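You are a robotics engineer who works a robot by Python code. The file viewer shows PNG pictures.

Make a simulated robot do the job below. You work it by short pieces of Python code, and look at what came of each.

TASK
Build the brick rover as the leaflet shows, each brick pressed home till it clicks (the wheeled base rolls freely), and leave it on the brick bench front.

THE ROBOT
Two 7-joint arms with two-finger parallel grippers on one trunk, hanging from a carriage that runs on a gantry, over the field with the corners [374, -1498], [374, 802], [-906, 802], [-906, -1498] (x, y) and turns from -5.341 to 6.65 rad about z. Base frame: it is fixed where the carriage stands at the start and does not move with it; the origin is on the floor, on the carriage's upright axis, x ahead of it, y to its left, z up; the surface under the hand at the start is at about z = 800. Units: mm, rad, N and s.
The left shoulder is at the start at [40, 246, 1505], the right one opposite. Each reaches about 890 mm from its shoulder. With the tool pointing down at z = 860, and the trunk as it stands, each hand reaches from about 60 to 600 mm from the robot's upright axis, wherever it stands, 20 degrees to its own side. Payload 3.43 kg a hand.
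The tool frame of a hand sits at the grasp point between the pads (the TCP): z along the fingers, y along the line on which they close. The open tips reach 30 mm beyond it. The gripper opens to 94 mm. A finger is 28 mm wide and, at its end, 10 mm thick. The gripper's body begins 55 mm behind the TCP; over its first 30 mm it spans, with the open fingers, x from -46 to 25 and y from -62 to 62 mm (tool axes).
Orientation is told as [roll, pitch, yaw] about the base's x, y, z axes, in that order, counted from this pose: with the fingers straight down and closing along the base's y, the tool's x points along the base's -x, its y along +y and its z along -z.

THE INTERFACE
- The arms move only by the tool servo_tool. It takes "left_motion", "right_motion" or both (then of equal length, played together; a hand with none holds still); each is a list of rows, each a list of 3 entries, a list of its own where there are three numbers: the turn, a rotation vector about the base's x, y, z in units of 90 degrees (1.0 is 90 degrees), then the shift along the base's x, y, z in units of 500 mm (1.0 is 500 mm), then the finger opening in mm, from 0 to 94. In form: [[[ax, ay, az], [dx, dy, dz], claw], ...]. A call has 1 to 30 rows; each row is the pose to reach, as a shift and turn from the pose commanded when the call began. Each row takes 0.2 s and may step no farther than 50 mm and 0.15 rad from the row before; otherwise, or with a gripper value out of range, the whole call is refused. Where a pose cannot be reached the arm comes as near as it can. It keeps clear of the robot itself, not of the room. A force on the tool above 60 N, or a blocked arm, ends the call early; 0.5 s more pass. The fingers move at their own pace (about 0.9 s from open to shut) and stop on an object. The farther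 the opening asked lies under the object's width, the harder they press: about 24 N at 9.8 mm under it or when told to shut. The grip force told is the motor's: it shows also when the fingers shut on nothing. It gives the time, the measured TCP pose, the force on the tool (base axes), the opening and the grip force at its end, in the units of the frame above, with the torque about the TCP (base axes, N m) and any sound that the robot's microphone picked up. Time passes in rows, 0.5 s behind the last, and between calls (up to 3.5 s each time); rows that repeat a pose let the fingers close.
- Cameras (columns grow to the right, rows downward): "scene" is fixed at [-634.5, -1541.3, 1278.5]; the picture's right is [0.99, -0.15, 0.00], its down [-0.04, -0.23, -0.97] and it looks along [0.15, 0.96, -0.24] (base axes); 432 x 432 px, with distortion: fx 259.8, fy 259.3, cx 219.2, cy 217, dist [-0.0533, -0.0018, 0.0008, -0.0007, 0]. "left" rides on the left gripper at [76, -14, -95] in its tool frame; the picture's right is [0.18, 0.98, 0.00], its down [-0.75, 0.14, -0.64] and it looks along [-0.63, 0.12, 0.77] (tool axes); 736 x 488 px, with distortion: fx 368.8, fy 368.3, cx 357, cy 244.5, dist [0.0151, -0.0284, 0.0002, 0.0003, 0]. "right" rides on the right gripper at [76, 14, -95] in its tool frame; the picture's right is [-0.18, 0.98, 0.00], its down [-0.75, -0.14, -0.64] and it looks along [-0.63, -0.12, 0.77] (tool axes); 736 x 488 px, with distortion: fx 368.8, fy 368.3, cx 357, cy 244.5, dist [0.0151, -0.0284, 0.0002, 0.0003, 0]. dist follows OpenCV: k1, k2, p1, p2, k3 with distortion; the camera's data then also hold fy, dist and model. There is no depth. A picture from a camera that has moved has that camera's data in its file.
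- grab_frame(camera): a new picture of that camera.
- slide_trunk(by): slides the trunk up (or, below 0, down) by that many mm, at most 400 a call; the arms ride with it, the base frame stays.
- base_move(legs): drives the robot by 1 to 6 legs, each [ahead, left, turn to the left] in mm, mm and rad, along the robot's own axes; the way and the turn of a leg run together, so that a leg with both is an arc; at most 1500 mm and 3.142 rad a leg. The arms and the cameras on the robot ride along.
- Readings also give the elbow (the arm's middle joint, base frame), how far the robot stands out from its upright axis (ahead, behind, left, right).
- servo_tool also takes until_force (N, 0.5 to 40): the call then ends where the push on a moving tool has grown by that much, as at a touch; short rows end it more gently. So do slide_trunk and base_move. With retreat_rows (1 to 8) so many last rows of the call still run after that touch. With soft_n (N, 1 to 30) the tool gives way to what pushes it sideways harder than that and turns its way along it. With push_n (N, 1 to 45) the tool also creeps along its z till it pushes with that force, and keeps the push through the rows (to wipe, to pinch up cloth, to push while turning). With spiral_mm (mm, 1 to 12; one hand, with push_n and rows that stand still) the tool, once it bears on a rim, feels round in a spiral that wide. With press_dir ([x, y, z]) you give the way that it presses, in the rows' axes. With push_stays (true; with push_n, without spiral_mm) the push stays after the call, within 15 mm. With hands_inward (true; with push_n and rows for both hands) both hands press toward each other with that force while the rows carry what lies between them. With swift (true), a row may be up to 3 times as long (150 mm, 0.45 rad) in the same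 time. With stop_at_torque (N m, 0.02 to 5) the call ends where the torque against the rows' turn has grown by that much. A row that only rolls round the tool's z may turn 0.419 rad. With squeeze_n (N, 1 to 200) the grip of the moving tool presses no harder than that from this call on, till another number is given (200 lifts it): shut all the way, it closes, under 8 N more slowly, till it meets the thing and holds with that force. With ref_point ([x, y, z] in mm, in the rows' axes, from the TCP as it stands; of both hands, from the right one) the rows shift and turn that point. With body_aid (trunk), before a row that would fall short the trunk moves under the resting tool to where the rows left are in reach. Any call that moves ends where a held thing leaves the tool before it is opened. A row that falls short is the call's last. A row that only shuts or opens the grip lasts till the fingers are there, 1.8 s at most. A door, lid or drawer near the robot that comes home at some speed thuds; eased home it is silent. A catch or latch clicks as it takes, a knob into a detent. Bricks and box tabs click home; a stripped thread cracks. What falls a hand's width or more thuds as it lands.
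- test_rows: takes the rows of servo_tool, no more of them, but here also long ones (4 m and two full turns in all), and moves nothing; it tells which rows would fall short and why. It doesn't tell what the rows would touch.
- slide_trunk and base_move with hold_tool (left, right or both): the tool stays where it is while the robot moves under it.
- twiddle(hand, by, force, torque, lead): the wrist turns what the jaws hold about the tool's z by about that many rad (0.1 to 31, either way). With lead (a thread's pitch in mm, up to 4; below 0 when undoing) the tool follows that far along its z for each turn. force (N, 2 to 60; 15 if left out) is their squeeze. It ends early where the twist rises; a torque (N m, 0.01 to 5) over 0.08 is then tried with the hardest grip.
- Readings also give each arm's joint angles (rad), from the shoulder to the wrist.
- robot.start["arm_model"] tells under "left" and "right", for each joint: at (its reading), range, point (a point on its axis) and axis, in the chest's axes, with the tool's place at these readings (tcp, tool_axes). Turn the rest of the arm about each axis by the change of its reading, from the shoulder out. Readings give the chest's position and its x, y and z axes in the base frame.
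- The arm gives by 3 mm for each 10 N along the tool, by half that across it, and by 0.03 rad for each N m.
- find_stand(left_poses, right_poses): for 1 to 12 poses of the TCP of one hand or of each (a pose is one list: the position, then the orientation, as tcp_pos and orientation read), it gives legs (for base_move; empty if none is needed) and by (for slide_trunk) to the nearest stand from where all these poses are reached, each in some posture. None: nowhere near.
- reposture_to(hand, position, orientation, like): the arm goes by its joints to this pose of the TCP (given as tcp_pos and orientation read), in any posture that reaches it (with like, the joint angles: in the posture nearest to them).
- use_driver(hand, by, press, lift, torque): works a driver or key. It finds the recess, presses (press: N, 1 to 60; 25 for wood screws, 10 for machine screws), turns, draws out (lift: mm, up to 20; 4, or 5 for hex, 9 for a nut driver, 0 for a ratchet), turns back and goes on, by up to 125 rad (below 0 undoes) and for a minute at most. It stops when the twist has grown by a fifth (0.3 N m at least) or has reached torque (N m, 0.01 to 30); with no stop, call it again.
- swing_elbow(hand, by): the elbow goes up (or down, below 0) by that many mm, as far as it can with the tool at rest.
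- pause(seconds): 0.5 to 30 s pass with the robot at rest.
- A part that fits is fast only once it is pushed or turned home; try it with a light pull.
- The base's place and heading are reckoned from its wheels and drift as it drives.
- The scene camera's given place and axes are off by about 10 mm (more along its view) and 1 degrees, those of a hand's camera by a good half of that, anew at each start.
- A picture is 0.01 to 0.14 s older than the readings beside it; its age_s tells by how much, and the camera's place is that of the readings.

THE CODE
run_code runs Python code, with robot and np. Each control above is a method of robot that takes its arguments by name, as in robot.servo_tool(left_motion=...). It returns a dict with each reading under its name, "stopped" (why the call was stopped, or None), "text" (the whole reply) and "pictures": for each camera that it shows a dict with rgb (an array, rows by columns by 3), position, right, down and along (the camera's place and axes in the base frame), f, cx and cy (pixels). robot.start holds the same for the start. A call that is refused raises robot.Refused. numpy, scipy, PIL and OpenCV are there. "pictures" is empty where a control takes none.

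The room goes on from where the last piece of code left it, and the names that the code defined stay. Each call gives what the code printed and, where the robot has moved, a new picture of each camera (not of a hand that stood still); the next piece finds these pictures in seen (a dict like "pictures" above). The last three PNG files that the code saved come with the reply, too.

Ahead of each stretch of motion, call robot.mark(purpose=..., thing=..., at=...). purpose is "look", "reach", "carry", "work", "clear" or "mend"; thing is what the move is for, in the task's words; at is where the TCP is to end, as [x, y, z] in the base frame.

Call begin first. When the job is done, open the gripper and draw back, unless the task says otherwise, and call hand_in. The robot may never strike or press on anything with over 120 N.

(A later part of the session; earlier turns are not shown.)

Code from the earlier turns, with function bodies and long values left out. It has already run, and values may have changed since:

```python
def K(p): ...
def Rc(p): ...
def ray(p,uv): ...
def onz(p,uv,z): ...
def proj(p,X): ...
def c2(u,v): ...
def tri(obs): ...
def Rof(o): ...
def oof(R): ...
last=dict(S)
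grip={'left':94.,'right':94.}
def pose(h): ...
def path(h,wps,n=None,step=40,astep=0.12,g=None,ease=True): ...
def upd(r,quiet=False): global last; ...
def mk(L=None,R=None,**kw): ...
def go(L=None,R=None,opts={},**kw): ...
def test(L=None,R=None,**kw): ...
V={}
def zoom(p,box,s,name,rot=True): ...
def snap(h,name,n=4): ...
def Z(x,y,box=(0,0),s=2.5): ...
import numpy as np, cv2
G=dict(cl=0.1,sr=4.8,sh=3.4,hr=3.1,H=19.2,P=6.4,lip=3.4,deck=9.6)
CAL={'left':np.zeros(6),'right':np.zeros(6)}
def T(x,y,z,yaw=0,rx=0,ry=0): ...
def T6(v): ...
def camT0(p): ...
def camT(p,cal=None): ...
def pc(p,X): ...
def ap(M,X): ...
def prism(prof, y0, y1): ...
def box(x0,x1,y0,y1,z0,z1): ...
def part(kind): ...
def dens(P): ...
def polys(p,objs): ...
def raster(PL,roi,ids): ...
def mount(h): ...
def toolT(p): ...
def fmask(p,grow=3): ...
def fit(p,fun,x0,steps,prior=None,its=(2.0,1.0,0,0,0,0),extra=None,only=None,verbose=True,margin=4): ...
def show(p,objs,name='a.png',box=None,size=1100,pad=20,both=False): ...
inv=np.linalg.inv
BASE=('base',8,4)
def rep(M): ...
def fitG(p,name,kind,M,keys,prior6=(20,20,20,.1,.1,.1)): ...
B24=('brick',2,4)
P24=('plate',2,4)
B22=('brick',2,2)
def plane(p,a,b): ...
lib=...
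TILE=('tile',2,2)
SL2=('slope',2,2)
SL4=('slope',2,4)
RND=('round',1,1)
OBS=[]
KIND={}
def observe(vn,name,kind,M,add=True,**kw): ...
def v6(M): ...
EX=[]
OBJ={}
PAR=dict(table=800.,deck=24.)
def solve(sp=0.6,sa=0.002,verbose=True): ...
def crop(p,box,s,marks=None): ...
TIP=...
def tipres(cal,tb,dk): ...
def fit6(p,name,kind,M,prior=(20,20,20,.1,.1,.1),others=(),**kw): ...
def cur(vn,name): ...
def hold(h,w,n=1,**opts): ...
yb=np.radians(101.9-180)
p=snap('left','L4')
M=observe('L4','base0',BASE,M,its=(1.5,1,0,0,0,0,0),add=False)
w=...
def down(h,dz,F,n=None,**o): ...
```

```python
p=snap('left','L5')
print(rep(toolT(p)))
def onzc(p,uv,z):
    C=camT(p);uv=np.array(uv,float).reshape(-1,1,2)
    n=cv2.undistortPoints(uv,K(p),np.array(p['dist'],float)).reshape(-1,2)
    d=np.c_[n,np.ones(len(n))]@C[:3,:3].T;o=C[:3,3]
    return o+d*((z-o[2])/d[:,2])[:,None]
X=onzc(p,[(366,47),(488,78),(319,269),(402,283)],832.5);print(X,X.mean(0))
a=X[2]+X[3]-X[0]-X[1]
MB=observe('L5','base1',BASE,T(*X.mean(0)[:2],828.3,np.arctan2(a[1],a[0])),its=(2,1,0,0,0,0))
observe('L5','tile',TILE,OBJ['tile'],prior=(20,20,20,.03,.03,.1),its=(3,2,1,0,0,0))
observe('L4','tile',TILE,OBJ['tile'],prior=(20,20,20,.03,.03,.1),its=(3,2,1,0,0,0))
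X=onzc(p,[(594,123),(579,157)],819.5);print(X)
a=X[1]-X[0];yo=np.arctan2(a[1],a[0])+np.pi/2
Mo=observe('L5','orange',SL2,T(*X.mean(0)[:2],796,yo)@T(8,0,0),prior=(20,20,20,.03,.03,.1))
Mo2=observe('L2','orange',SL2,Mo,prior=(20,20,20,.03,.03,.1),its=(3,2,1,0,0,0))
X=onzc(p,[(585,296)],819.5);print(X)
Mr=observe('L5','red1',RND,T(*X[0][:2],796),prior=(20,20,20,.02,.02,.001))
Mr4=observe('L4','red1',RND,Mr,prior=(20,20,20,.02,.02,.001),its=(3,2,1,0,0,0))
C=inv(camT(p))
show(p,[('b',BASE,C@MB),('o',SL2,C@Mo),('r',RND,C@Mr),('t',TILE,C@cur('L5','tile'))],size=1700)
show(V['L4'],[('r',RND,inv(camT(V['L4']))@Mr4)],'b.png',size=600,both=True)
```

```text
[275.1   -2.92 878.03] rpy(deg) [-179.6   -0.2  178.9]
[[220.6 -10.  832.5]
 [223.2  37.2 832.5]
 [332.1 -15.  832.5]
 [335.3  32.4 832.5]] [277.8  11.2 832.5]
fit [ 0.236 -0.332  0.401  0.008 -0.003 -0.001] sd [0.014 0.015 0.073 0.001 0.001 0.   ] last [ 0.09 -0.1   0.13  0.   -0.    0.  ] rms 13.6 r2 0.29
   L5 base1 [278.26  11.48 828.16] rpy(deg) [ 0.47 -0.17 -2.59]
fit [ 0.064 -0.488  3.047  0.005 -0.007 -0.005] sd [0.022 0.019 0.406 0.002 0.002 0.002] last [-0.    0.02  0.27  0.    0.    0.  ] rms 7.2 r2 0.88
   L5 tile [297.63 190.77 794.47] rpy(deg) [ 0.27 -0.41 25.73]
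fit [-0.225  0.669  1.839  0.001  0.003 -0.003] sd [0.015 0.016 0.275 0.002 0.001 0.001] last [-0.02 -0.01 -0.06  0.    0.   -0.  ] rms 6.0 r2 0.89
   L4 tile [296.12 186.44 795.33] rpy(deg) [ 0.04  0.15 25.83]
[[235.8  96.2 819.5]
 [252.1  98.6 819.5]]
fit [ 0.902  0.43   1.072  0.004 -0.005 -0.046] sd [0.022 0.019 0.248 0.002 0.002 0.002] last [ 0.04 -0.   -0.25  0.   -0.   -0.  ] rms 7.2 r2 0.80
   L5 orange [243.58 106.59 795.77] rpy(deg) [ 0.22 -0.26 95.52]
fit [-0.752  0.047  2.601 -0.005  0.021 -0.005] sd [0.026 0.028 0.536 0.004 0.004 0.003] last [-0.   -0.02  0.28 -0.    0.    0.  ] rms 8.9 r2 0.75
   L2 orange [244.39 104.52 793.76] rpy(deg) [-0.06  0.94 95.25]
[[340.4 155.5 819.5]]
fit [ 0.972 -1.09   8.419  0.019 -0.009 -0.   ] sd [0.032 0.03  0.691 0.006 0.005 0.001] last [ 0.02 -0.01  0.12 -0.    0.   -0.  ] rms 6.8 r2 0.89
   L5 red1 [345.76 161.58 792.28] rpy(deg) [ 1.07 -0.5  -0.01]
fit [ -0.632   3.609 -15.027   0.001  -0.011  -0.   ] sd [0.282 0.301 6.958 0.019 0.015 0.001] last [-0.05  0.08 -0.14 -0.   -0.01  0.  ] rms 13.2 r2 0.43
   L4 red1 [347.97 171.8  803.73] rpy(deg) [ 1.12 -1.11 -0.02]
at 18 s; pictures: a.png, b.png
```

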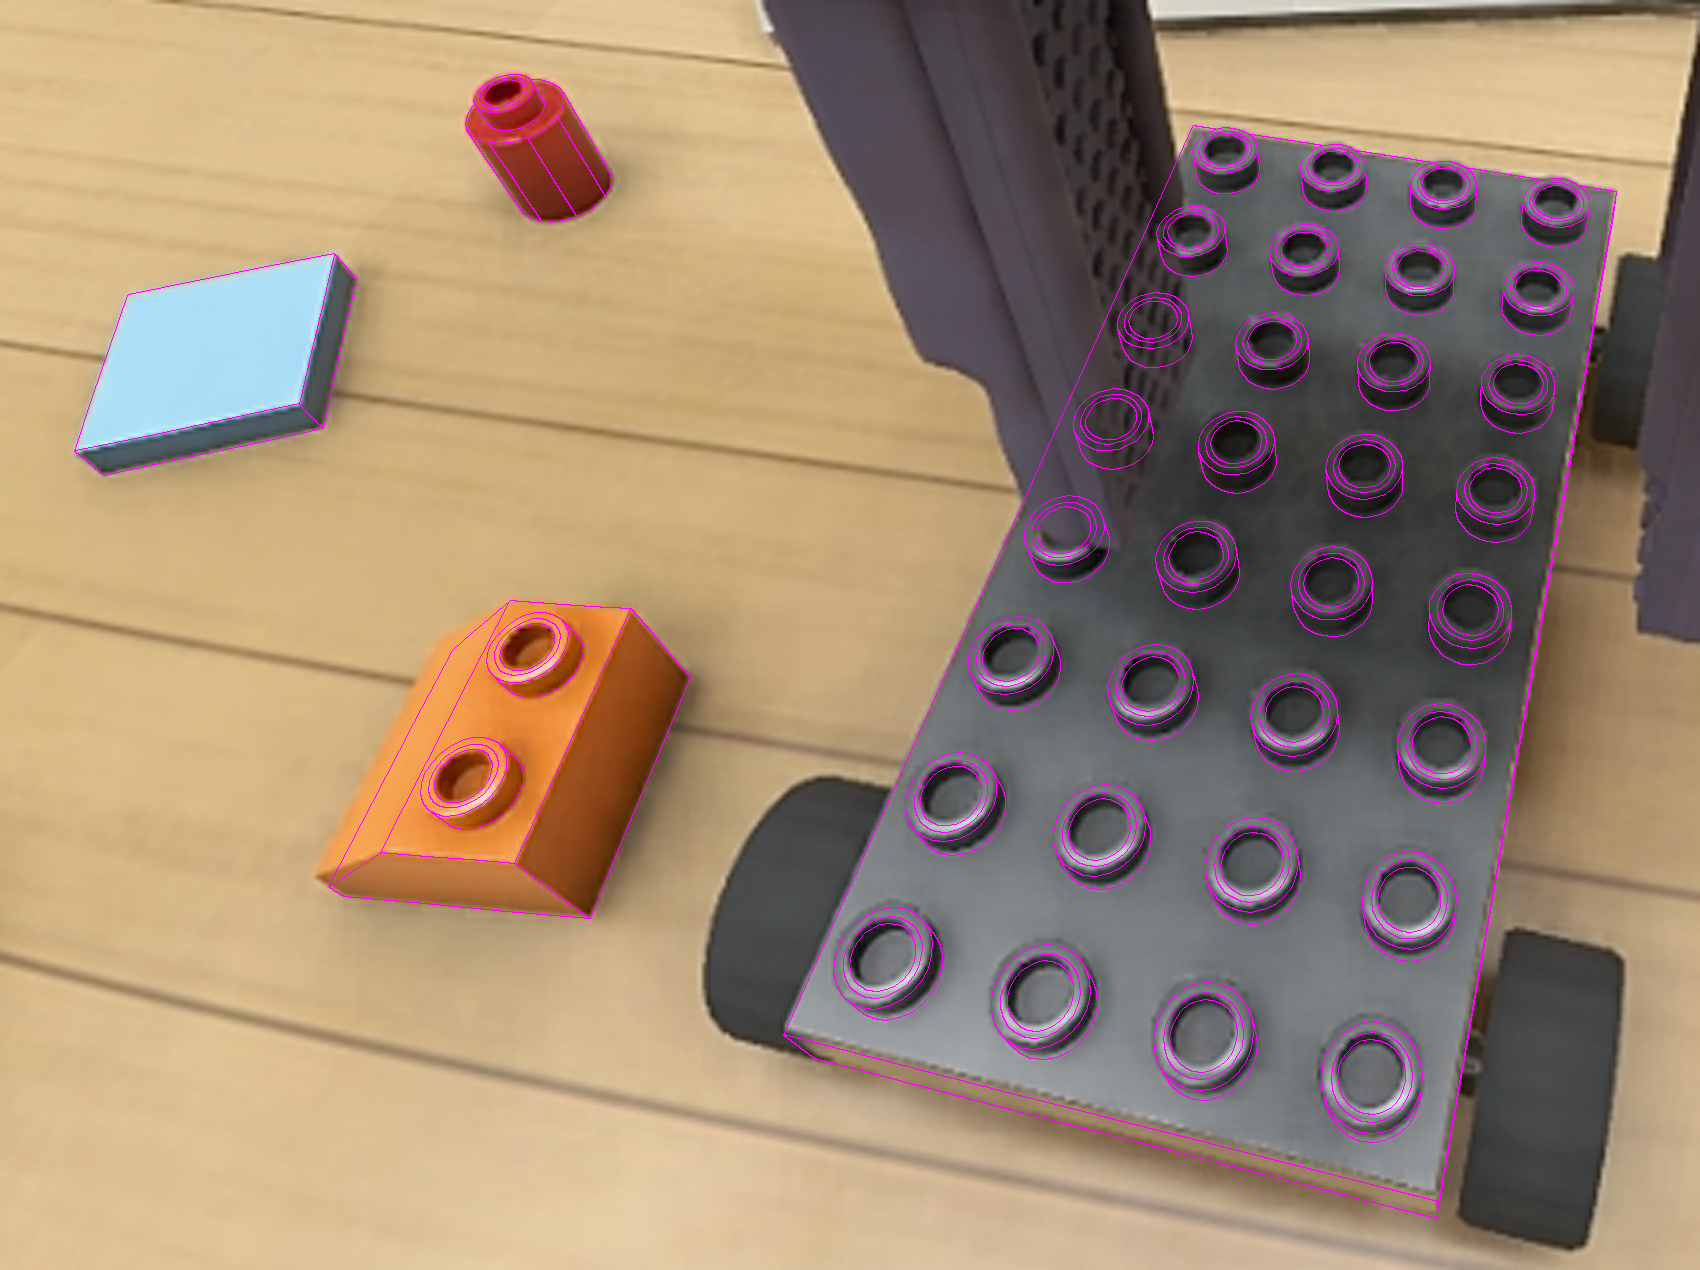

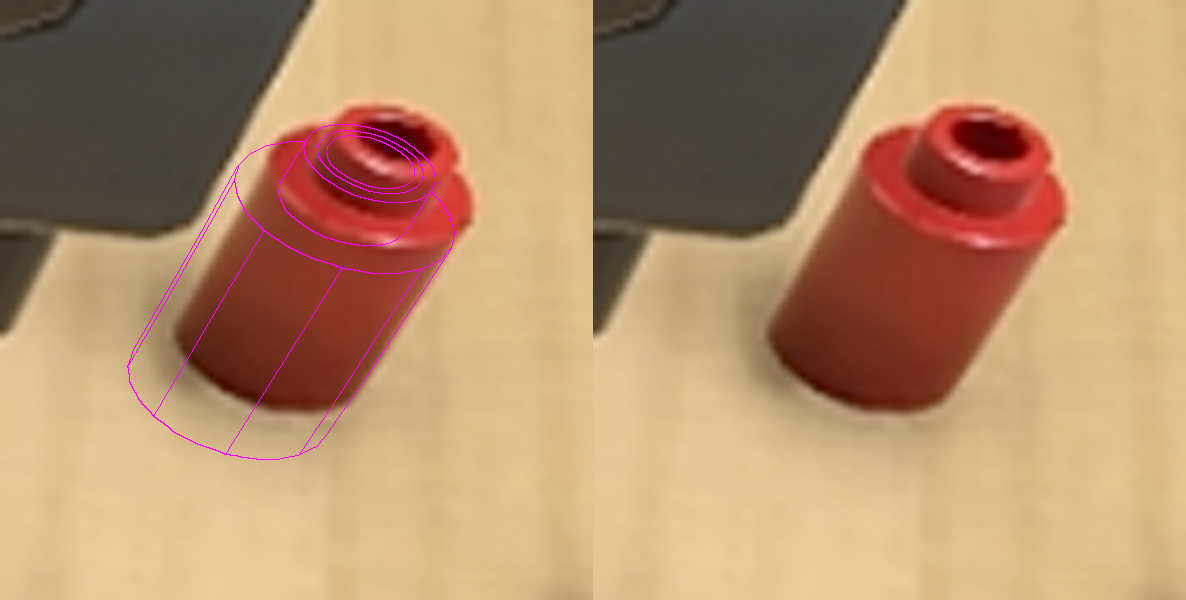

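```python
lib=lib.replace("    for ex in its:\n","    its=list(its);extra_n=0;k_=0\n    while k_<len(its):\n        ex=its[k_];k_+=1\n")
lib=lib.replace("x=x+dx*1.15\n","x=x+dx*1.25\n        if k_==len(its) and extra_n<10 and np.max(np.abs(dx)/steps)>0.06: its.append(0);extra_n+=1\n")
_G=dict(G);_C={k:v.copy() for k,v in CAL.items()};exec(lib);G.update(_G);CAL.update(_C)
Mo=fitG(V['L5'],'orange',SL2,Mo,['lip']) if False else Mo
G['lip']=6.4
pr=(20,20,20,.02,.02,.1)
Mo=observe('L5','orange',SL2,Mo,prior=pr);observe('L2','orange',SL2,Mo,prior=pr)
MB=observe('L5','base1',BASE,MB,its=(1,0,0))
Mr=observe('L5','red1',RND,Mr,prior=(20,20,20,.01,.01,.001))
X=onzc(V['L4'],[(118,321)],819.5);print(X)
Mr4=observe('L4','red1',RND,T(*X[0][:2],796),prior=(20,20,20,.01,.01,.001))
observe('L4','base0',BASE,T(433.58,270.17,828.09,np.radians(101.93)),add=False,its=(0,0))
p=V['R1'];C=inv(camT(p))
def init(p,uvs,z,zb,off=0):
    X=onzc(p,uvs,z);a=X[1]-X[0];return T(*X.mean(0)[:2],zb,np.arctan2(a[1],a[0])+off)
def Z2(x,y): return Z(x,y,(0,0),2)
tb=796
objs=[]
for n,k,uv,z,off in [('greenR',B24,[Z2(1124,638),Z2(987,636),Z2(1112,596),Z2(985,594)],819.4,-np.pi/2),('gslope',SL4,[Z2(1335,592),Z2(1201,565)],819.4,-np.pi/2),
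    ('green22',B22,[Z2(656,768),Z2(654,716),Z2(707,761),Z2(702,709)],819.4,0),('wplate',P24,[Z2(711,460),Z2(725,377),Z2(748,462),Z2(759,380)],806.6,-np.pi/2),
    ('black1',B22,[Z2(648,968),Z2(653,904),Z2(705,970),Z2(710,907)],819.4,0)]:
    M=init(p,uv,z,tb,off)
    if n=='gslope': M=M@T(8,0,0)
    M=observe('R1',n,k,M,prior=pr);objs.append((n,k,C@M))
show(p,objs,size=1700)
print(onzc(p,[Z2(329,957),Z2(383,968),Z2(437,980)],819.4),onzc(p,[(494,141),(489,181)],796))
solve(verbose=2)
```

```text
fit [ 0.071 -0.003 -0.237 -0.    -0.006 -0.   ] sd [0.016 0.015 0.195 0.001 0.001 0.001] last [-0.   -0.01 -0.06  0.    0.    0.  ] rms 6.4 r2 0.84
   L5 orange [243.53 106.63 796.  ] rpy(deg) [ 0.19 -0.62 95.51]
fit [-0.58  -0.027  2.364 -0.006  0.027  0.001] sd [0.021 0.022 0.417 0.003 0.004 0.002] last [-0.01 -0.   -0.1   0.    0.   -0.  ] rms 6.4 r2 0.87
   L2 orange [244.25 104.69 794.11] rpy(deg) [-0.13  0.91 95.54]
fit [ 0.338 -0.383  0.149 -0.008  0.004 -0.   ] sd [0.007 0.008 0.04  0.001 0.    0.   ] last [ 0.   -0.   -0.01 -0.    0.   -0.  ] rms 10.3 r2 0.59
   L5 base1 [278.71  11.74 828.29] rpy(deg) [ 0.02  0.04 -2.6 ]
fit [ 0.035 -0.042 -0.07  -0.001  0.003 -0.   ] sd [0.031 0.03  0.698 0.005 0.005 0.001] last [ 0.01 -0.    0.23 -0.    0.    0.  ] rms 6.8 r2 0.89
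   L5 red1 [345.69 161.53 792.36] rpy(deg) [ 1.   -0.33 -0.01]
[[342.4 156.6 819.5]]
fit [  1.096   2.922 -32.295   0.006  -0.021   0.   ] sd [0.068 0.086 1.755 0.009 0.005 0.001] last [ 0.01  0.05 -0.68 -0.    0.    0.  ] rms 5.5 r2 0.93
   L4 red1 [350.84 180.88 816.05] rpy(deg) [ 0.33 -1.23 -0.  ]
fit [-0.002  0.002  0.022  0.002  0.001 -0.   ] sd [0.005 0.006 0.023 0.    0.    0.   ] last [ 0.  0. -0.  0.  0. -0.] rms 7.2 r2 0.59
   L4 base0 [433.59 270.16 828.07] rpy(deg) [  0.14   0.08 101.92]
fit [ 0.539 -0.11  -0.091 -0.011 -0.012 -0.019] sd [0.017 0.023 0.27  0.002 0.002 0.001] last [ 0.01  0.01  0.1  -0.    0.   -0.  ] rms 4.9 r2 0.89
   R1 greenR [ 279.44 -421.57  796.33] rpy(deg) [ -0.6   -0.71 -11.75]
fit [ 0.458  0.34  -1.458 -0.013 -0.023 -0.007] sd [0.018 0.025 0.349 0.002 0.002 0.001] last [ 0.02  0.   -0.31  0.   -0.    0.  ] rms 3.8 r2 0.90
   R1 gslope [ 286.32 -511.01  797.41] rpy(deg) [ -0.75  -1.31 -23.7 ]
fit [-0.136 -0.03   1.604 -0.02  -0.006  0.01 ] sd [0.022 0.025 0.348 0.004 0.003 0.002] last [ 0.01 -0.01 -0.04  0.   -0.    0.  ] rms 4.3 r2 0.84
   R1 green22 [ 259.43 -284.9   794.43] rpy(deg) [-1.13 -0.34 -3.12]
fit [-0.54  -0.373  1.522  0.015 -0.013 -0.001] sd [0.022 0.021 0.535 0.003 0.003 0.001] last [-0.   -0.01 -0.23 -0.   -0.   -0.  ] rms 5.4 r2 0.94
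   R1 wplate [ 399.64 -326.25  795.19] rpy(deg) [   0.87   -0.73 -106.17]
fit [-0.597 -0.027  1.393 -0.052  0.01  -0.037] sd [0.042 0.031 0.623 0.004 0.007 0.003] last [-0.02 -0.01  0.21  0.   -0.   -0.  ] rms 7.2 r2 0.61
   R1 black1 [ 203.92 -278.3   794.59] rpy(deg) [ -2.98   0.54 -13.17]
[[ 216.5 -182.7  819.4]
 [ 211.4 -197.5  819.4]
 [ 206.1 -212.1  819.4]] [[ 294.3 -215.8  796. ]
 [ 325.7 -218.8  796. ]]
left [-3.33, -2.39, -9.31] [0.0, 0.82, 0.33] sd [0.35, 0.31, 0.46] [0.09, 0.1, 0.09]
right [-6.37, 5.25, 5.67] [0.48, 0.22, -0.06] sd [0.57, 0.49, 0.43] [0.18, 0.21, 0.16]
table 795.66 (0.49) deck 32.49 (0.23) cost 65.5 n 97
   base0 [432.17 270.79 828.15] rpy(deg) [  0.     0.   101.84]
   base1 [278.68  10.78 828.15] rpy(deg) [ 0.    0.   -2.62]
   black1 [ 203.37 -276.19  795.66] rpy(deg) [  0.     0.   -12.95]
   green22 [ 258.26 -283.09  795.66] rpy(deg) [ 0.    0.   -2.81]
   greenL [213.78 394.12 795.66] rpy(deg) [  0.     0.   -46.26]
   greenR [ 278.78 -419.73  795.66] rpy(deg) [  0.     0.   -11.54]
   grey [190.59 200.48 795.66] rpy(deg) [ 0.    0.   23.05]
   gslope [ 285.94 -508.8   795.66] rpy(deg) [  0.     0.   -23.37]
   orange [243.68 105.62 795.66] rpy(deg) [ 0.    0.   95.42]
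   red1 [342.51 156.45 795.66] rpy(deg) [ 0.    0.   -1.62]
   tile [296.7  188.27 795.66] rpy(deg) [ 0.    0.   25.85]
   wplate [ 397.9  -323.82  795.66] rpy(deg) [   0.      0.   -105.87]
   yel [257.59 290.68 795.66] rpy(deg) [0.   0.   1.31]
   L1 [1.01, 0.1, 0.32] [0.04, 0.11, -0.1]
   L2 [0.16, 0.31, -0.7] [-0.01, -0.07, 0.02]
   L3 [-0.41, 0.52, -0.08] [-0.07, -0.04, 0.02]
   L4 [0.68, 0.18, 0.54] [0.02, 0.05, -0.0]
   L5 [0.01, -0.93, -0.02] [0.02, -0.01, -0.05]
   R1 [0.05, 0.0, -0.59] [-0.04, 0.02, -0.0]
at 18 s; pictures: a.png
```

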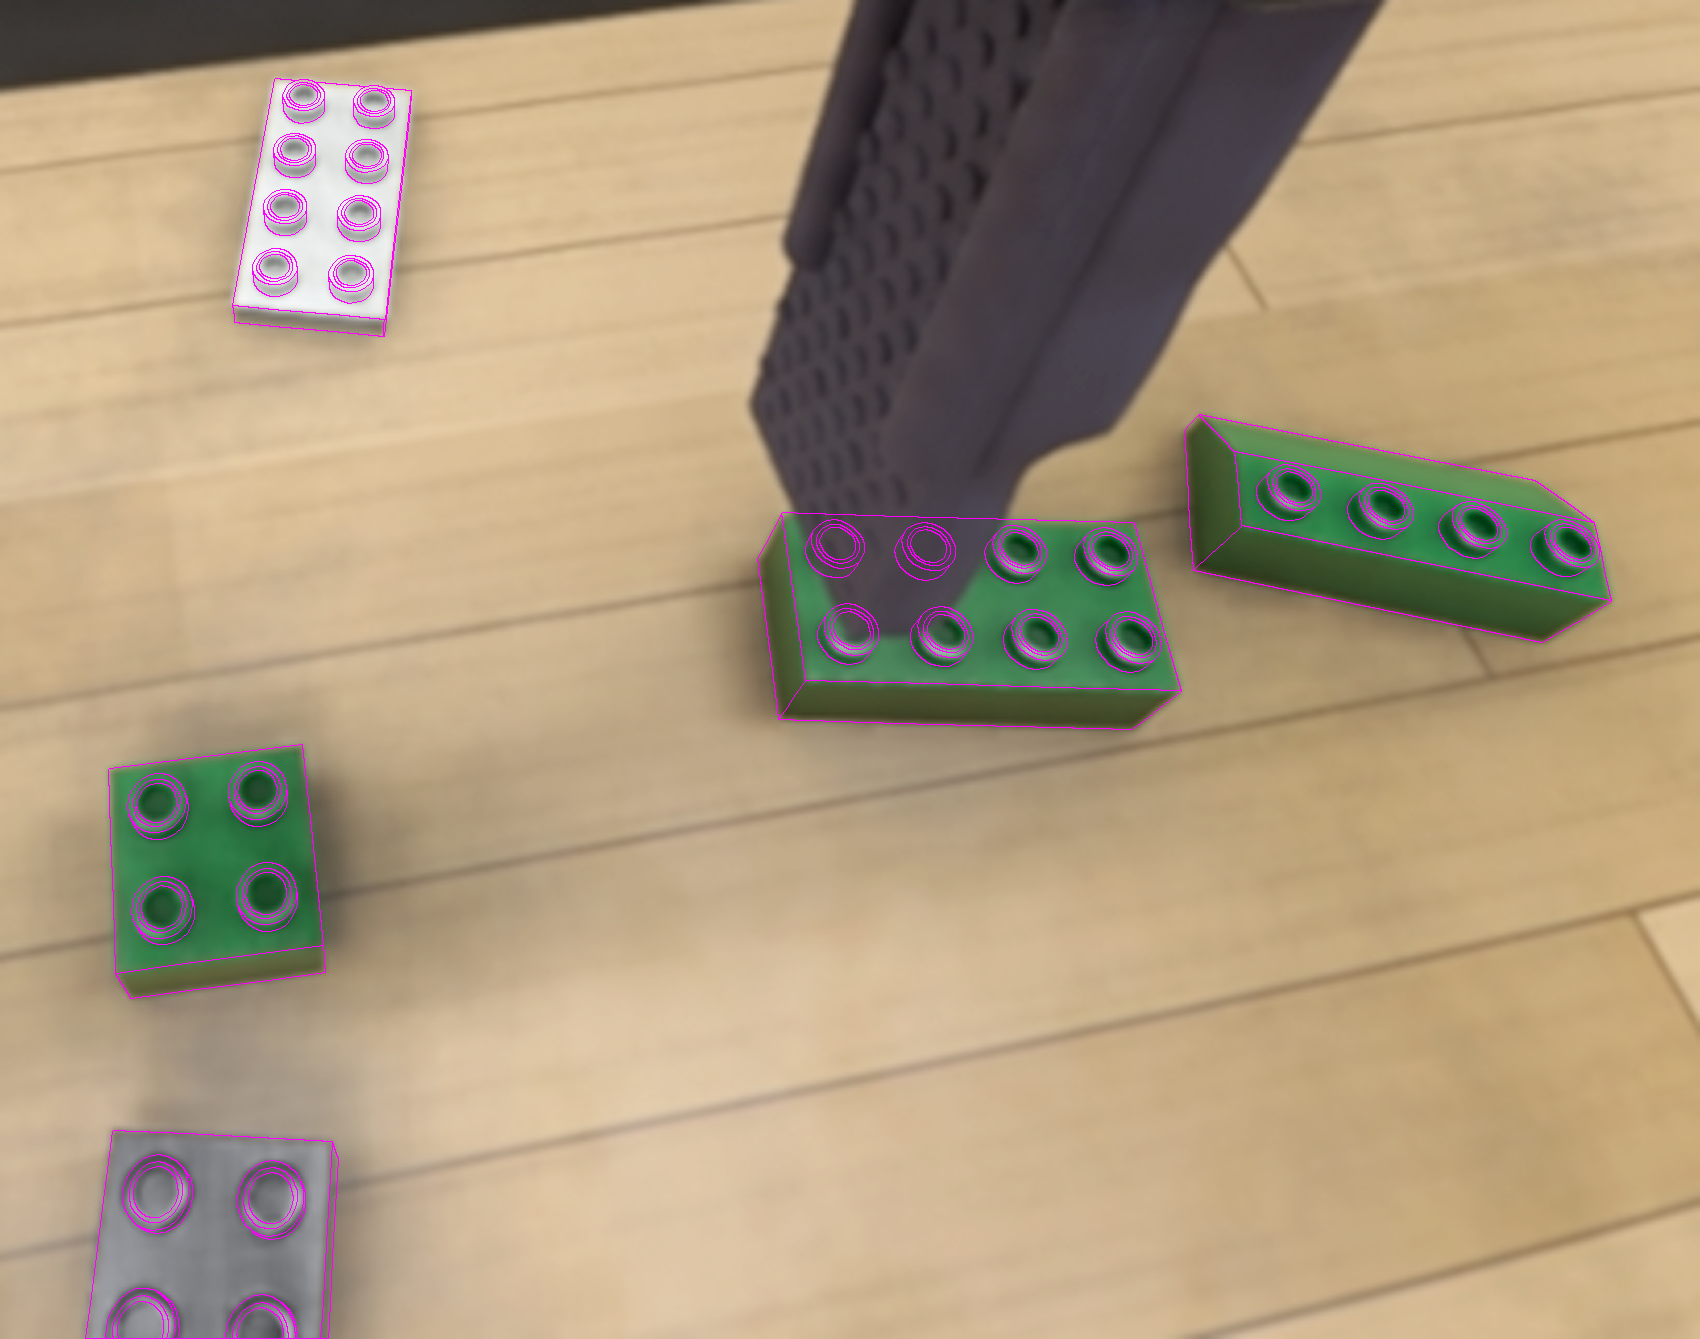

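```python
OBS[:]=[o for o in OBS if not(o[0]=='L4' and o[1]=='red1')];solve(verbose=False)
def yawof(M): return np.arctan2(M[1,0],M[0,0])
def wrap(a,per): return (a+per/2)%per-per/2
TB=PAR['table']
gl,gr=OBJ['greenL'],OBJ['greenR']
Lw=[((255,150,905),(0,0,-0.3),70),((gl[0,3],gl[1,3]-8,885),(0,0,yawof(gl)),80),((gl[0,3],gl[1,3],862),(0,0,yawof(gl)),80)]
Rw=[((gr[0,3],gr[1,3],900),(0,0,yawof(gr)),80),((gr[0,3],gr[1,3],862),(0,0,yawof(gr)),77)]
test(Lw,Rw)
robot.mark(purpose="reach",thing="green 2x4 bricks",at=[gl[0,3],gl[1,3],831])
r=go(Lw,Rw)
p=snap('left','L6');q=snap('right','R2')
Ml=observe('L6','greenL',B24,gl,prior=pr,its=(3,2,1,0,0));Mr_=observe('R2','greenR',B24,gr,prior=pr,its=(3,2,1,0,0))
observe('R2','gslope',SL4,OBJ['gslope'],prior=pr,its=(3,2,1,0,0))
show(p,[('g',B24,inv(camT(p))@Ml)],size=800);show(q,[('g',B24,inv(camT(q))@Mr_),('s',SL4,inv(camT(q))@cur('R2','gslope'))],'b.png',size=1100)
print(rep(toolT(p)),rep(toolT(q)))
```

```text
every row is in reach
t 21.5 stopped None
  left [215.1, 392.9, 861.8] [0.003, 0.0, -0.808] F [-0.1, 0.5, 0.1] T [-0.03, 0.0, 0.04] w 80.3 0.0
  right [278.3, -419.7, 863.6] [0.003, 0.0, -0.2] F [-0.5, 0.5, -0.1] T [0.02, 0.0, 0.0] w 77.3 0.1
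  > left joints allow a turn about the tool's z of: [3.665, -0.873]
  > right joints allow a turn about the tool's z of: [0.873, -4.712]
fit [ 2.099 -0.475  0.044 -0.001 -0.008  0.004] sd [0.007 0.008 0.054 0.001 0.001 0.001] last [ 0.01 -0.01  0.03  0.   -0.    0.  ] rms 5.5 r2 0.81
   L6 greenL [214.93 392.42 796.6 ] rpy(deg) [ -0.06  -0.44 -46.05]
fit [ 0.671  0.064  0.007  0.    -0.    -0.004] sd [0.009 0.01  0.046 0.001 0.001 0.001] last [ 0.01  0.01 -0.02 -0.    0.   -0.  ] rms 3.1 r2 0.84
   R2 greenR [ 279.27 -420.09  795.89] rpy(deg) [  0.02  -0.01 -11.76]
fit [ 0.666  0.158  0.131  0.007 -0.008  0.002] sd [0.029 0.043 0.339 0.002 0.002 0.002] last [-0.   -0.   -0.03  0.    0.    0.  ] rms 3.3 r2 0.91
   R2 gslope [ 286.4  -509.25  795.98] rpy(deg) [  0.4   -0.43 -23.25]
[215.44 393.61 860.95] rpy(deg) [179.91   0.02 133.8 ] [ 278.46 -419.22  861.73] rpy(deg) [179.83  -0.1  168.45]
at 22 s; pictures: scene, right, left, a.png, b.png
```

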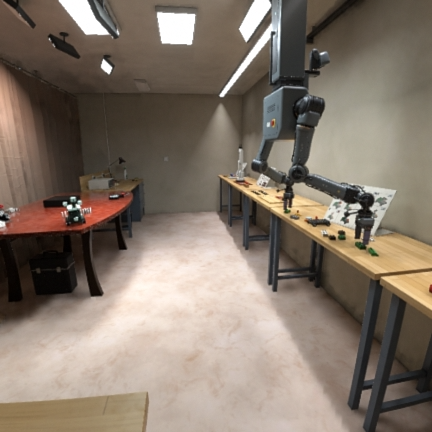

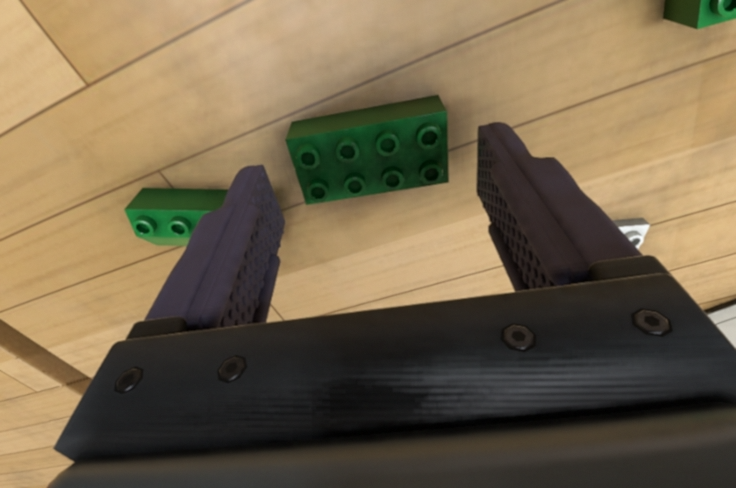

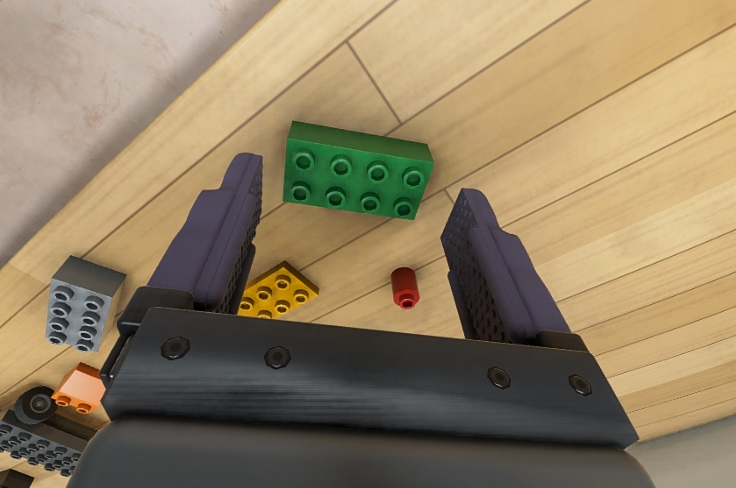

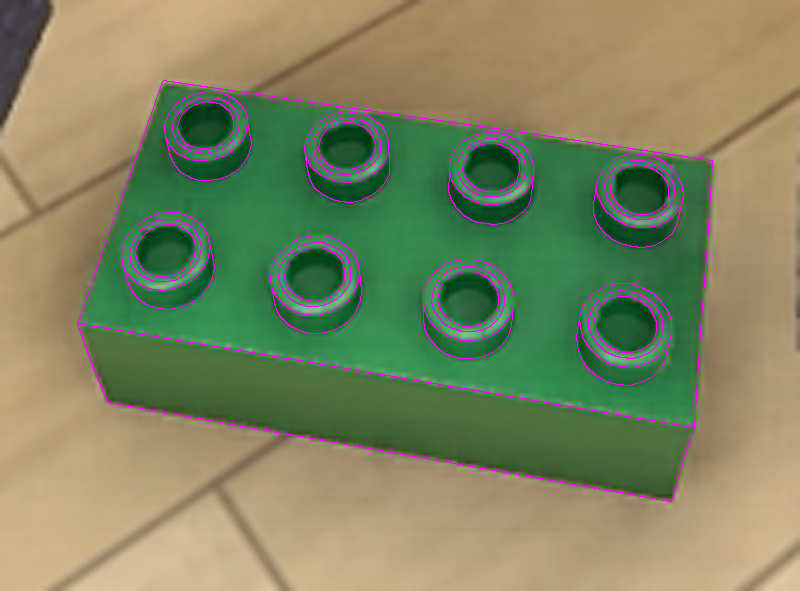

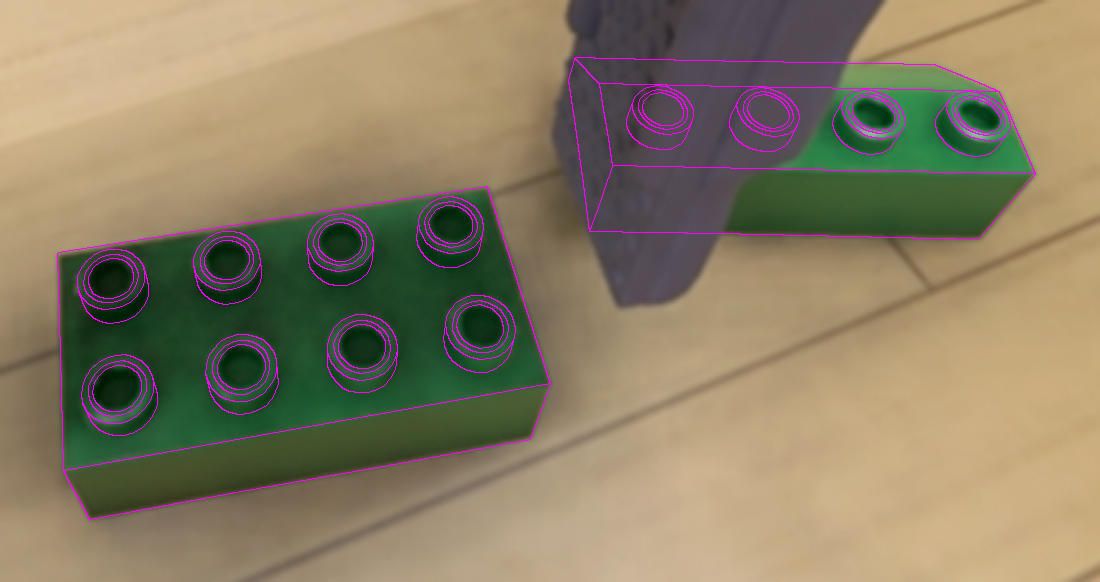

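```python
X=onzc(p,[(407,300)],819.2);print(X)
observe('L6','red2',RND,T(*X[0][:2],TB),prior=(20,20,20,.01,.01,.001),verbose=False)
observe('L6','grey',B24,OBJ['grey'],prior=pr,its=(3,2,1,0,0),verbose=False)
def sync(p):
    M=toolT(p);last[p['hand']+'_tcp_pos']=M[:3,3].tolist();last[p['hand']+'_orientation']=oof(M[:3,:3]).tolist()
sync(p);sync(q)
def look(h,name,n=3):
    p=snap(h,name,n);sync(p);return p
def close(L=None,R=None,**o):
    a={}
    if L is not None: a['left_motion']=[[[0,0,0],[0,0,0],L]];grip['left']=L
    if R is not None: a['right_motion']=[[[0,0,0],[0,0,0],R]];grip['right']=R
    return upd(robot.servo_tool(**a,**o))
r=go([((Ml[0,3],Ml[1,3],Ml[2,3]+34.5),(0,0,yawof(Ml)),74)],[((Mr_[0,3],Mr_[1,3],Mr_[2,3]+34.5),(0,0,yawof(Mr_)),74)],step=15)
if not r['stopped']:
    r=close(40,40)
    p=look('left','L7');q=look('right','R3')
    HL=inv(toolT(p))@observe('L7','greenL',B24,Ml,prior=pr,add=False);HR=inv(toolT(q))@observe('R3','greenR',B24,Mr_,prior=pr,add=False)
    print(rep(HL),rep(HR))
    show(p,[('g',B24,inv(camT(p))@toolT(p)@HL)],size=900,pad=50)
```

```text
[[294.  372.6 819.2]]
   L6 red2 [298.71 370.15 793.87] rpy(deg) [ 0.21 -0.   -0.  ]
   L6 grey [193.15 200.38 798.77] rpy(deg) [-2.59 -0.29 25.11]
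t 22.7 stopped None
  left [214.2, 392.9, 831.1] [0.003, 0.0, -0.808] F [-0.3, 0.3, 0.6] T [0.0, -0.01, 0.01] w 74.4 0.1
  right [279.8, -421.2, 830.6] [-0.005, 0.005, -0.201] F [0.0, -0.3, -0.9] T [0.0, -0.03, 0.03] w 74.3 0.1
  > left joints allow a turn about the tool's z of: [3.665, -1.047]
  > right joints allow a turn about the tool's z of: [0.698, -4.712]
t 23.7 stopped None
  left [214.3, 393.0, 831.2] [0.003, 0.0, -0.808] F [0.3, 0.2, 0.4] T [-0.01, -0.01, 0.0] w 63.3 23.9
  right [280.0, -420.9, 830.7] [-0.005, 0.005, -0.201] F [0.2, -0.5, -0.4] T [0.01, 0.0, 0.0] w 63.2 24.1
  > left joints allow a turn about the tool's z of: [3.665, -1.047]
  > right joints allow a turn about the tool's z of: [0.698, -4.712]
fit [-0.266 -0.116 -0.006  0.005  0.001  0.001] sd [0.008 0.01  0.052 0.001 0.001 0.001] last [-0.   -0.    0.02 -0.    0.   -0.  ] rms 5.2 r2 0.74
   L7 greenL [214.97 392.77 796.5 ] rpy(deg) [  0.2   -0.35 -46.01]
fit [-0.284  1.096  1.298 -0.001  0.009  0.003] sd [0.009 0.012 0.038 0.001 0.001 0.001] last [-0.01  0.    0.03  0.    0.    0.  ] rms 2.8 r2 0.83
   R3 greenR [ 279.05 -421.11  794.52] rpy(deg) [ -0.04   0.51 -11.6 ]
[-1.08  0.39 35.38] rpy(deg) [-179.94    0.25  179.72] [-0.37 -0.32 35.29] rpy(deg) [-179.65   -0.14 -179.94]
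at 24 s; pictures: scene, right, left, a.png
```

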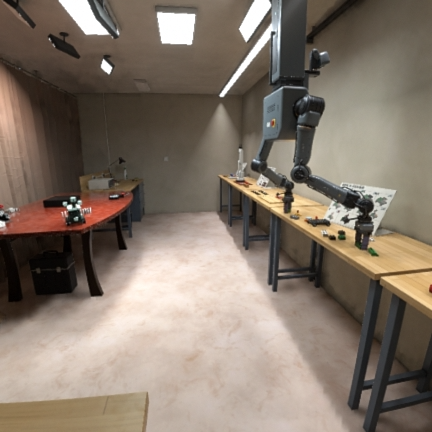

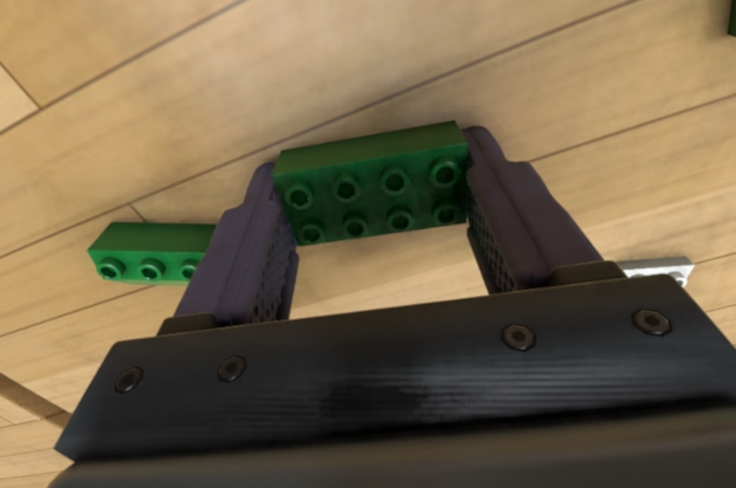

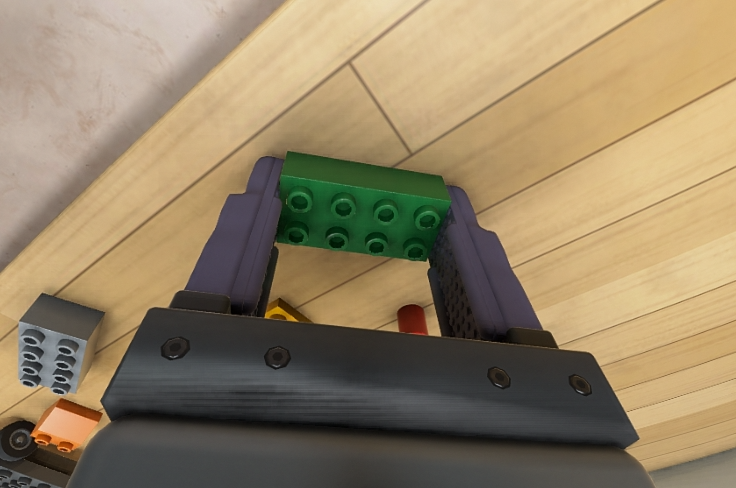

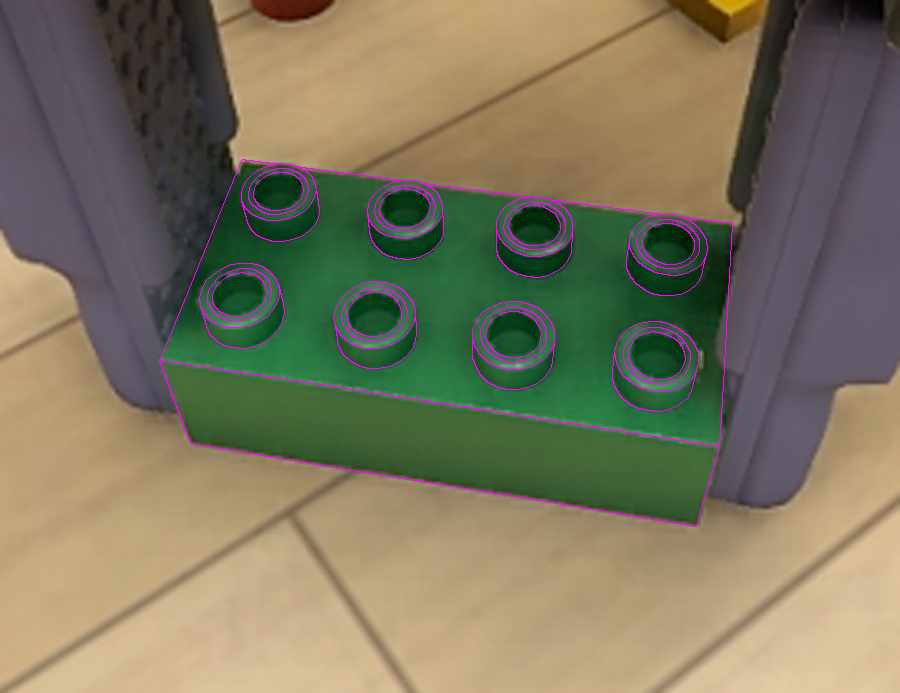

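```python
PL_=dict(g1=(B24,T(48,0,0)),g2=(B24,T(16,0,0)),grey=(B24,T(-32,0,0,np.pi/2)),wplate=(P24,T(-32,0,19.2,np.pi/2)),tile=(TILE,T(-16,0,25.6)),orange=(SL2,T(-48,0,25.6,np.pi)),
  gslope=(SL4,T(48,0,19.2)),bk1=(B22,T(16,0,19.2)),bk2=(B22,T(16,0,38.4)),white=(B24,T(16,0,57.6)),red1=(RND,T(8,24,76.8)),red2=(RND,T(8,-24,76.8)))
built=[]
def wp(Mtool,g=None):
    return (Mtool[:3,3].copy(),oof(Mtool[:3,:3]))+((g,) if g is not None else ())
def flat(M): return T(M[0,3],M[1,3],M[2,3],yawof(M))
def toolfor(name,Hh,dz,MBx=None): return (MB if MBx is None else MBx)@T(0,0,dz)@PL_[name][1]@inv(Hh)
MB=flat(OBJ['base1'])
Tt=toolfor('g1',HL,12);print(wp(Tt))
P0=pose('left');Q0=pose('right')
Lw=[(P0[0]+[0,-3,40],P0[1]),((270,220,900),(0,0,-0.4)),(Tt[:3,3]+[-5,20,18],wp(Tt)[1]),wp(Tt)]
Rw=[(Q0[0]+[0,3,45],Q0[1]),((275,-250,905),(0,0,-0.05))]
test(Lw,Rw)
robot.mark(purpose="carry",thing="green 2x4 brick",at=Tt[:3,3].tolist())
r=go(Lw,Rw,step=32)
def asm(Mc,extra=()):
    L=[('base',BASE,Mc)]+[(n,PL_[n][0],Mc@PL_[n][1]) for n in built]+list(extra)
    o=-Mc[:3,:3].T@Mc[:3,3]
    # painter's order: a part goes behind another if a separating plane says so
    def bb(k,M):
        A=inv(Mc)@M;h=G['P'] if k[0] in('plate','tile') else G['H']
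        P=ap(A,[(sx*k[1]*8,sy*k[2]*8,z) for sx in(-1,1) for sy in(-1,1) for z in((-9,0) if k[0]=='base' else (0,h))]);return P.min(0),P.max(0)
    B=[bb(k,M) for n,k,M in L]
    def before(i,j):
        votes=[]
        for ax in range(3):
            if B[i][1][ax]<=B[j][0][ax]+2.5: votes.append(o[ax]>B[j][0][ax])
            elif B[j][1][ax]<=B[i][0][ax]+2.5: votes.append(o[ax]<B[i][0][ax])
        return len(votes)>0 and all(votes)
    rest=list(range(len(L)));out=[]
    while rest:
        c=[i for i in rest if not any(before(j,i) for j in rest if j!=i)] or rest
        out.append(c[0]);rest.remove(c[0])
    return out,L
def measure(p,MB0,name=None,Hh=None,png='a.png',its=(2,1,0,0),hp=(3,3,3,.03,.03,.03)):
    C=inv(camT(p));Tl=toolT(p)
    kind=PL_[name][0] if name else None
    Mh=Tl@Hh if name else None;MBx=MB0
    def scene(MBx,Mh):
        order,L=asm(C@MBx,[('held',kind,C@Mh)] if name else [])
        return order,L
    for rnd in range(2 if name else 1):
        order,L=scene(MBx,Mh)
        def fb(x):
            Mc=C@MBx@T6(x);LL=[('base',BASE,Mc)]+[(n,PL_[n][0],Mc@PL_[n][1]) for n in built]+([('held',kind,C@Mh)] if name else [])
            return [LL[i] for i in order]
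        x=fit(p,fb,np.zeros(6),[.2,.2,.3,.008,.005,.005],prior=(10,10,3,.01,.01,.05),only=['base']+built,its=its if rnd==0 else (0,0),verbose=False);MBx=MBx@T6(x);r2=fit.r2;HB=fit.H
        if name:
            order,L=scene(MBx,Mh)
            Mh=fit6(p,'held',kind,Mh,prior=hp,others=[L[i] for i in order if L[i][0]!='held'],its=(1,0,0) if rnd==0 else (0,0),verbose=False)
    order,L=scene(MBx,Mh)
    if png: show(p,[L[i] for i in order],png,size=1100,pad=15)
    print('base',rep(MBx),'r2 %.2f'%r2)
    if name:
        print('held in tool',rep(inv(Tl)@Mh),'r2 %.2f'%fit.r2)
        print('held vs target (base axes)',rep(T(*-PL_[name][1][:3,3])@inv(MBx)@Mh@inv(T(0,0,0,yawof(PL_[name][1])))))
        return MBx,inv(Tl)@Mh
    return MBx
if not r['stopped']:
    p=look('left','L8');q=look('right','R4')
    MB,HL=measure(p,MB,'g1',HL)
```

```text
(array([325.6,   8.4, 875.5]), array([-0.,  0., -0.]))
every row is in reach
t 27.7 stopped None
  left [327.7, 8.2, 875.1] [-0.002, 0.004, -0.047] F [-0.2, 1.1, 0.3] T [-0.01, 0.04, -0.02] w 63.3 23.7
  right [273.6, -249.8, 905.2] [0.008, -0.007, -0.053] F [0.1, -0.2, -0.6] T [-0.01, -0.01, -0.01] w 63.2 24.4
  > left joints allow a turn about the tool's z of: [6.109, -0.698]
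  > right joints allow a turn about the tool's z of: [1.047, -5.061]
base [277.31  11.32 828.42] rpy(deg) [-0.21  0.18 -2.54] r2 0.61
held in tool [-0.93  0.43 35.41] rpy(deg) [-179.82   -0.7   179.57] r2 0.63
held vs target (base axes) [ 2.18 -0.92 11.51] rpy(deg) [0.08 0.62 0.36]
at 28 s; pictures: scene, right, left, a.png
```

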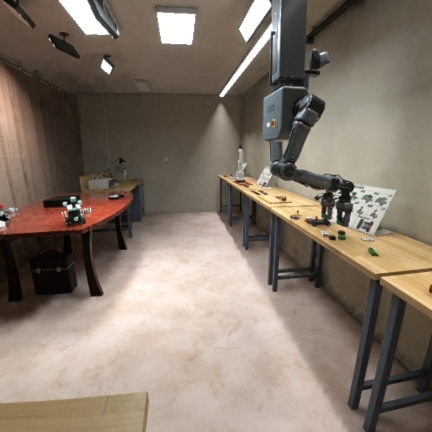

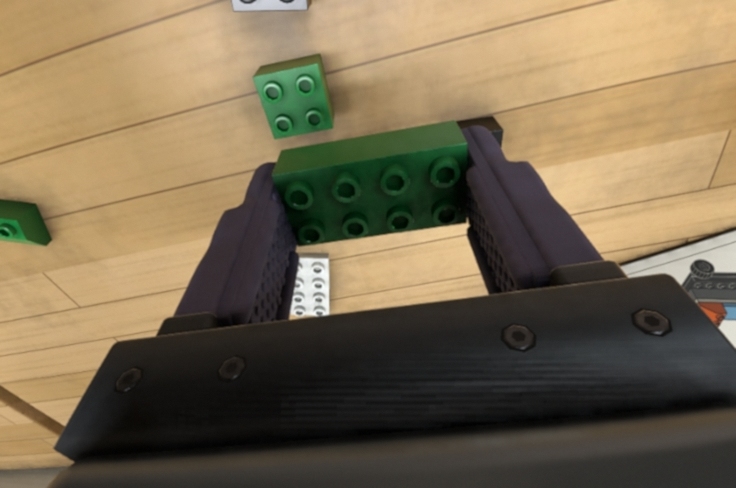

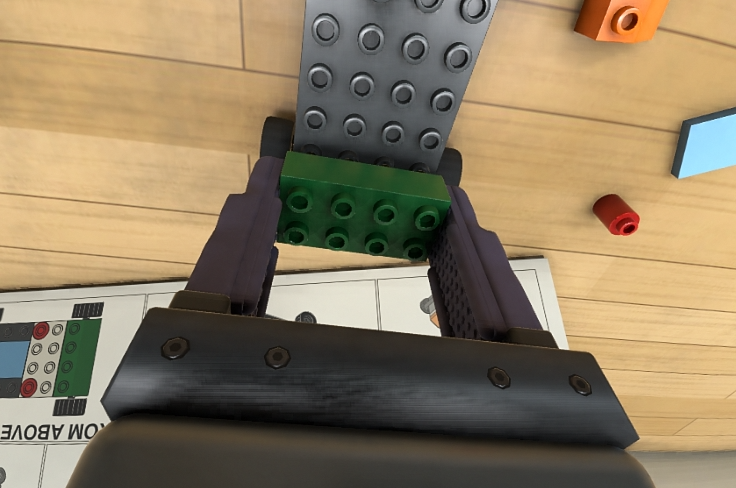

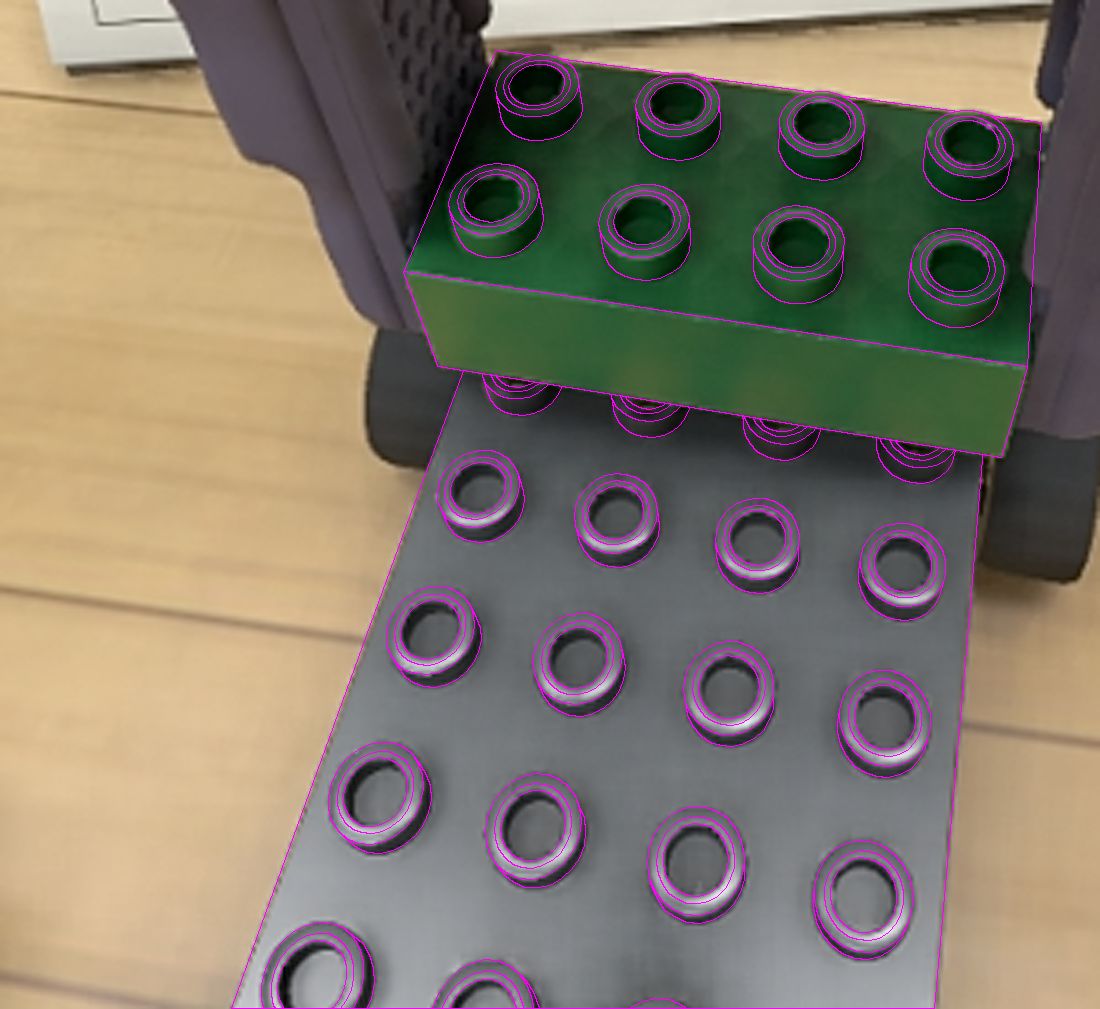

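```python
def approach(h,name,Hh,dz,n=3):
    Tt=toolfor(name,Hh,dz)
    r=robot.servo_tool(**{h+'_motion':path(h,[wp(Tt)],n=n)});return upd(r,True)
r=approach('left','g1',HL,6.0);print(r['stopped'],r['left_wrist_force'])
p=look('left','L9');MB,HL=measure(p,MB,'g1',HL)
```

```text
None [0.2, 1.0, -0.2]
base [278.21  13.08 827.84] rpy(deg) [ 0.71 -0.98 -2.6 ] r2 0.35
held in tool [-0.98  0.46 35.52] rpy(deg) [-179.78   -0.79  179.5 ] r2 0.70
held vs target (base axes) [-1.81  0.18  4.8 ] rpy(deg) [-0.8   1.31 -0.09]
at 29 s; pictures: scene, left, a.png
```

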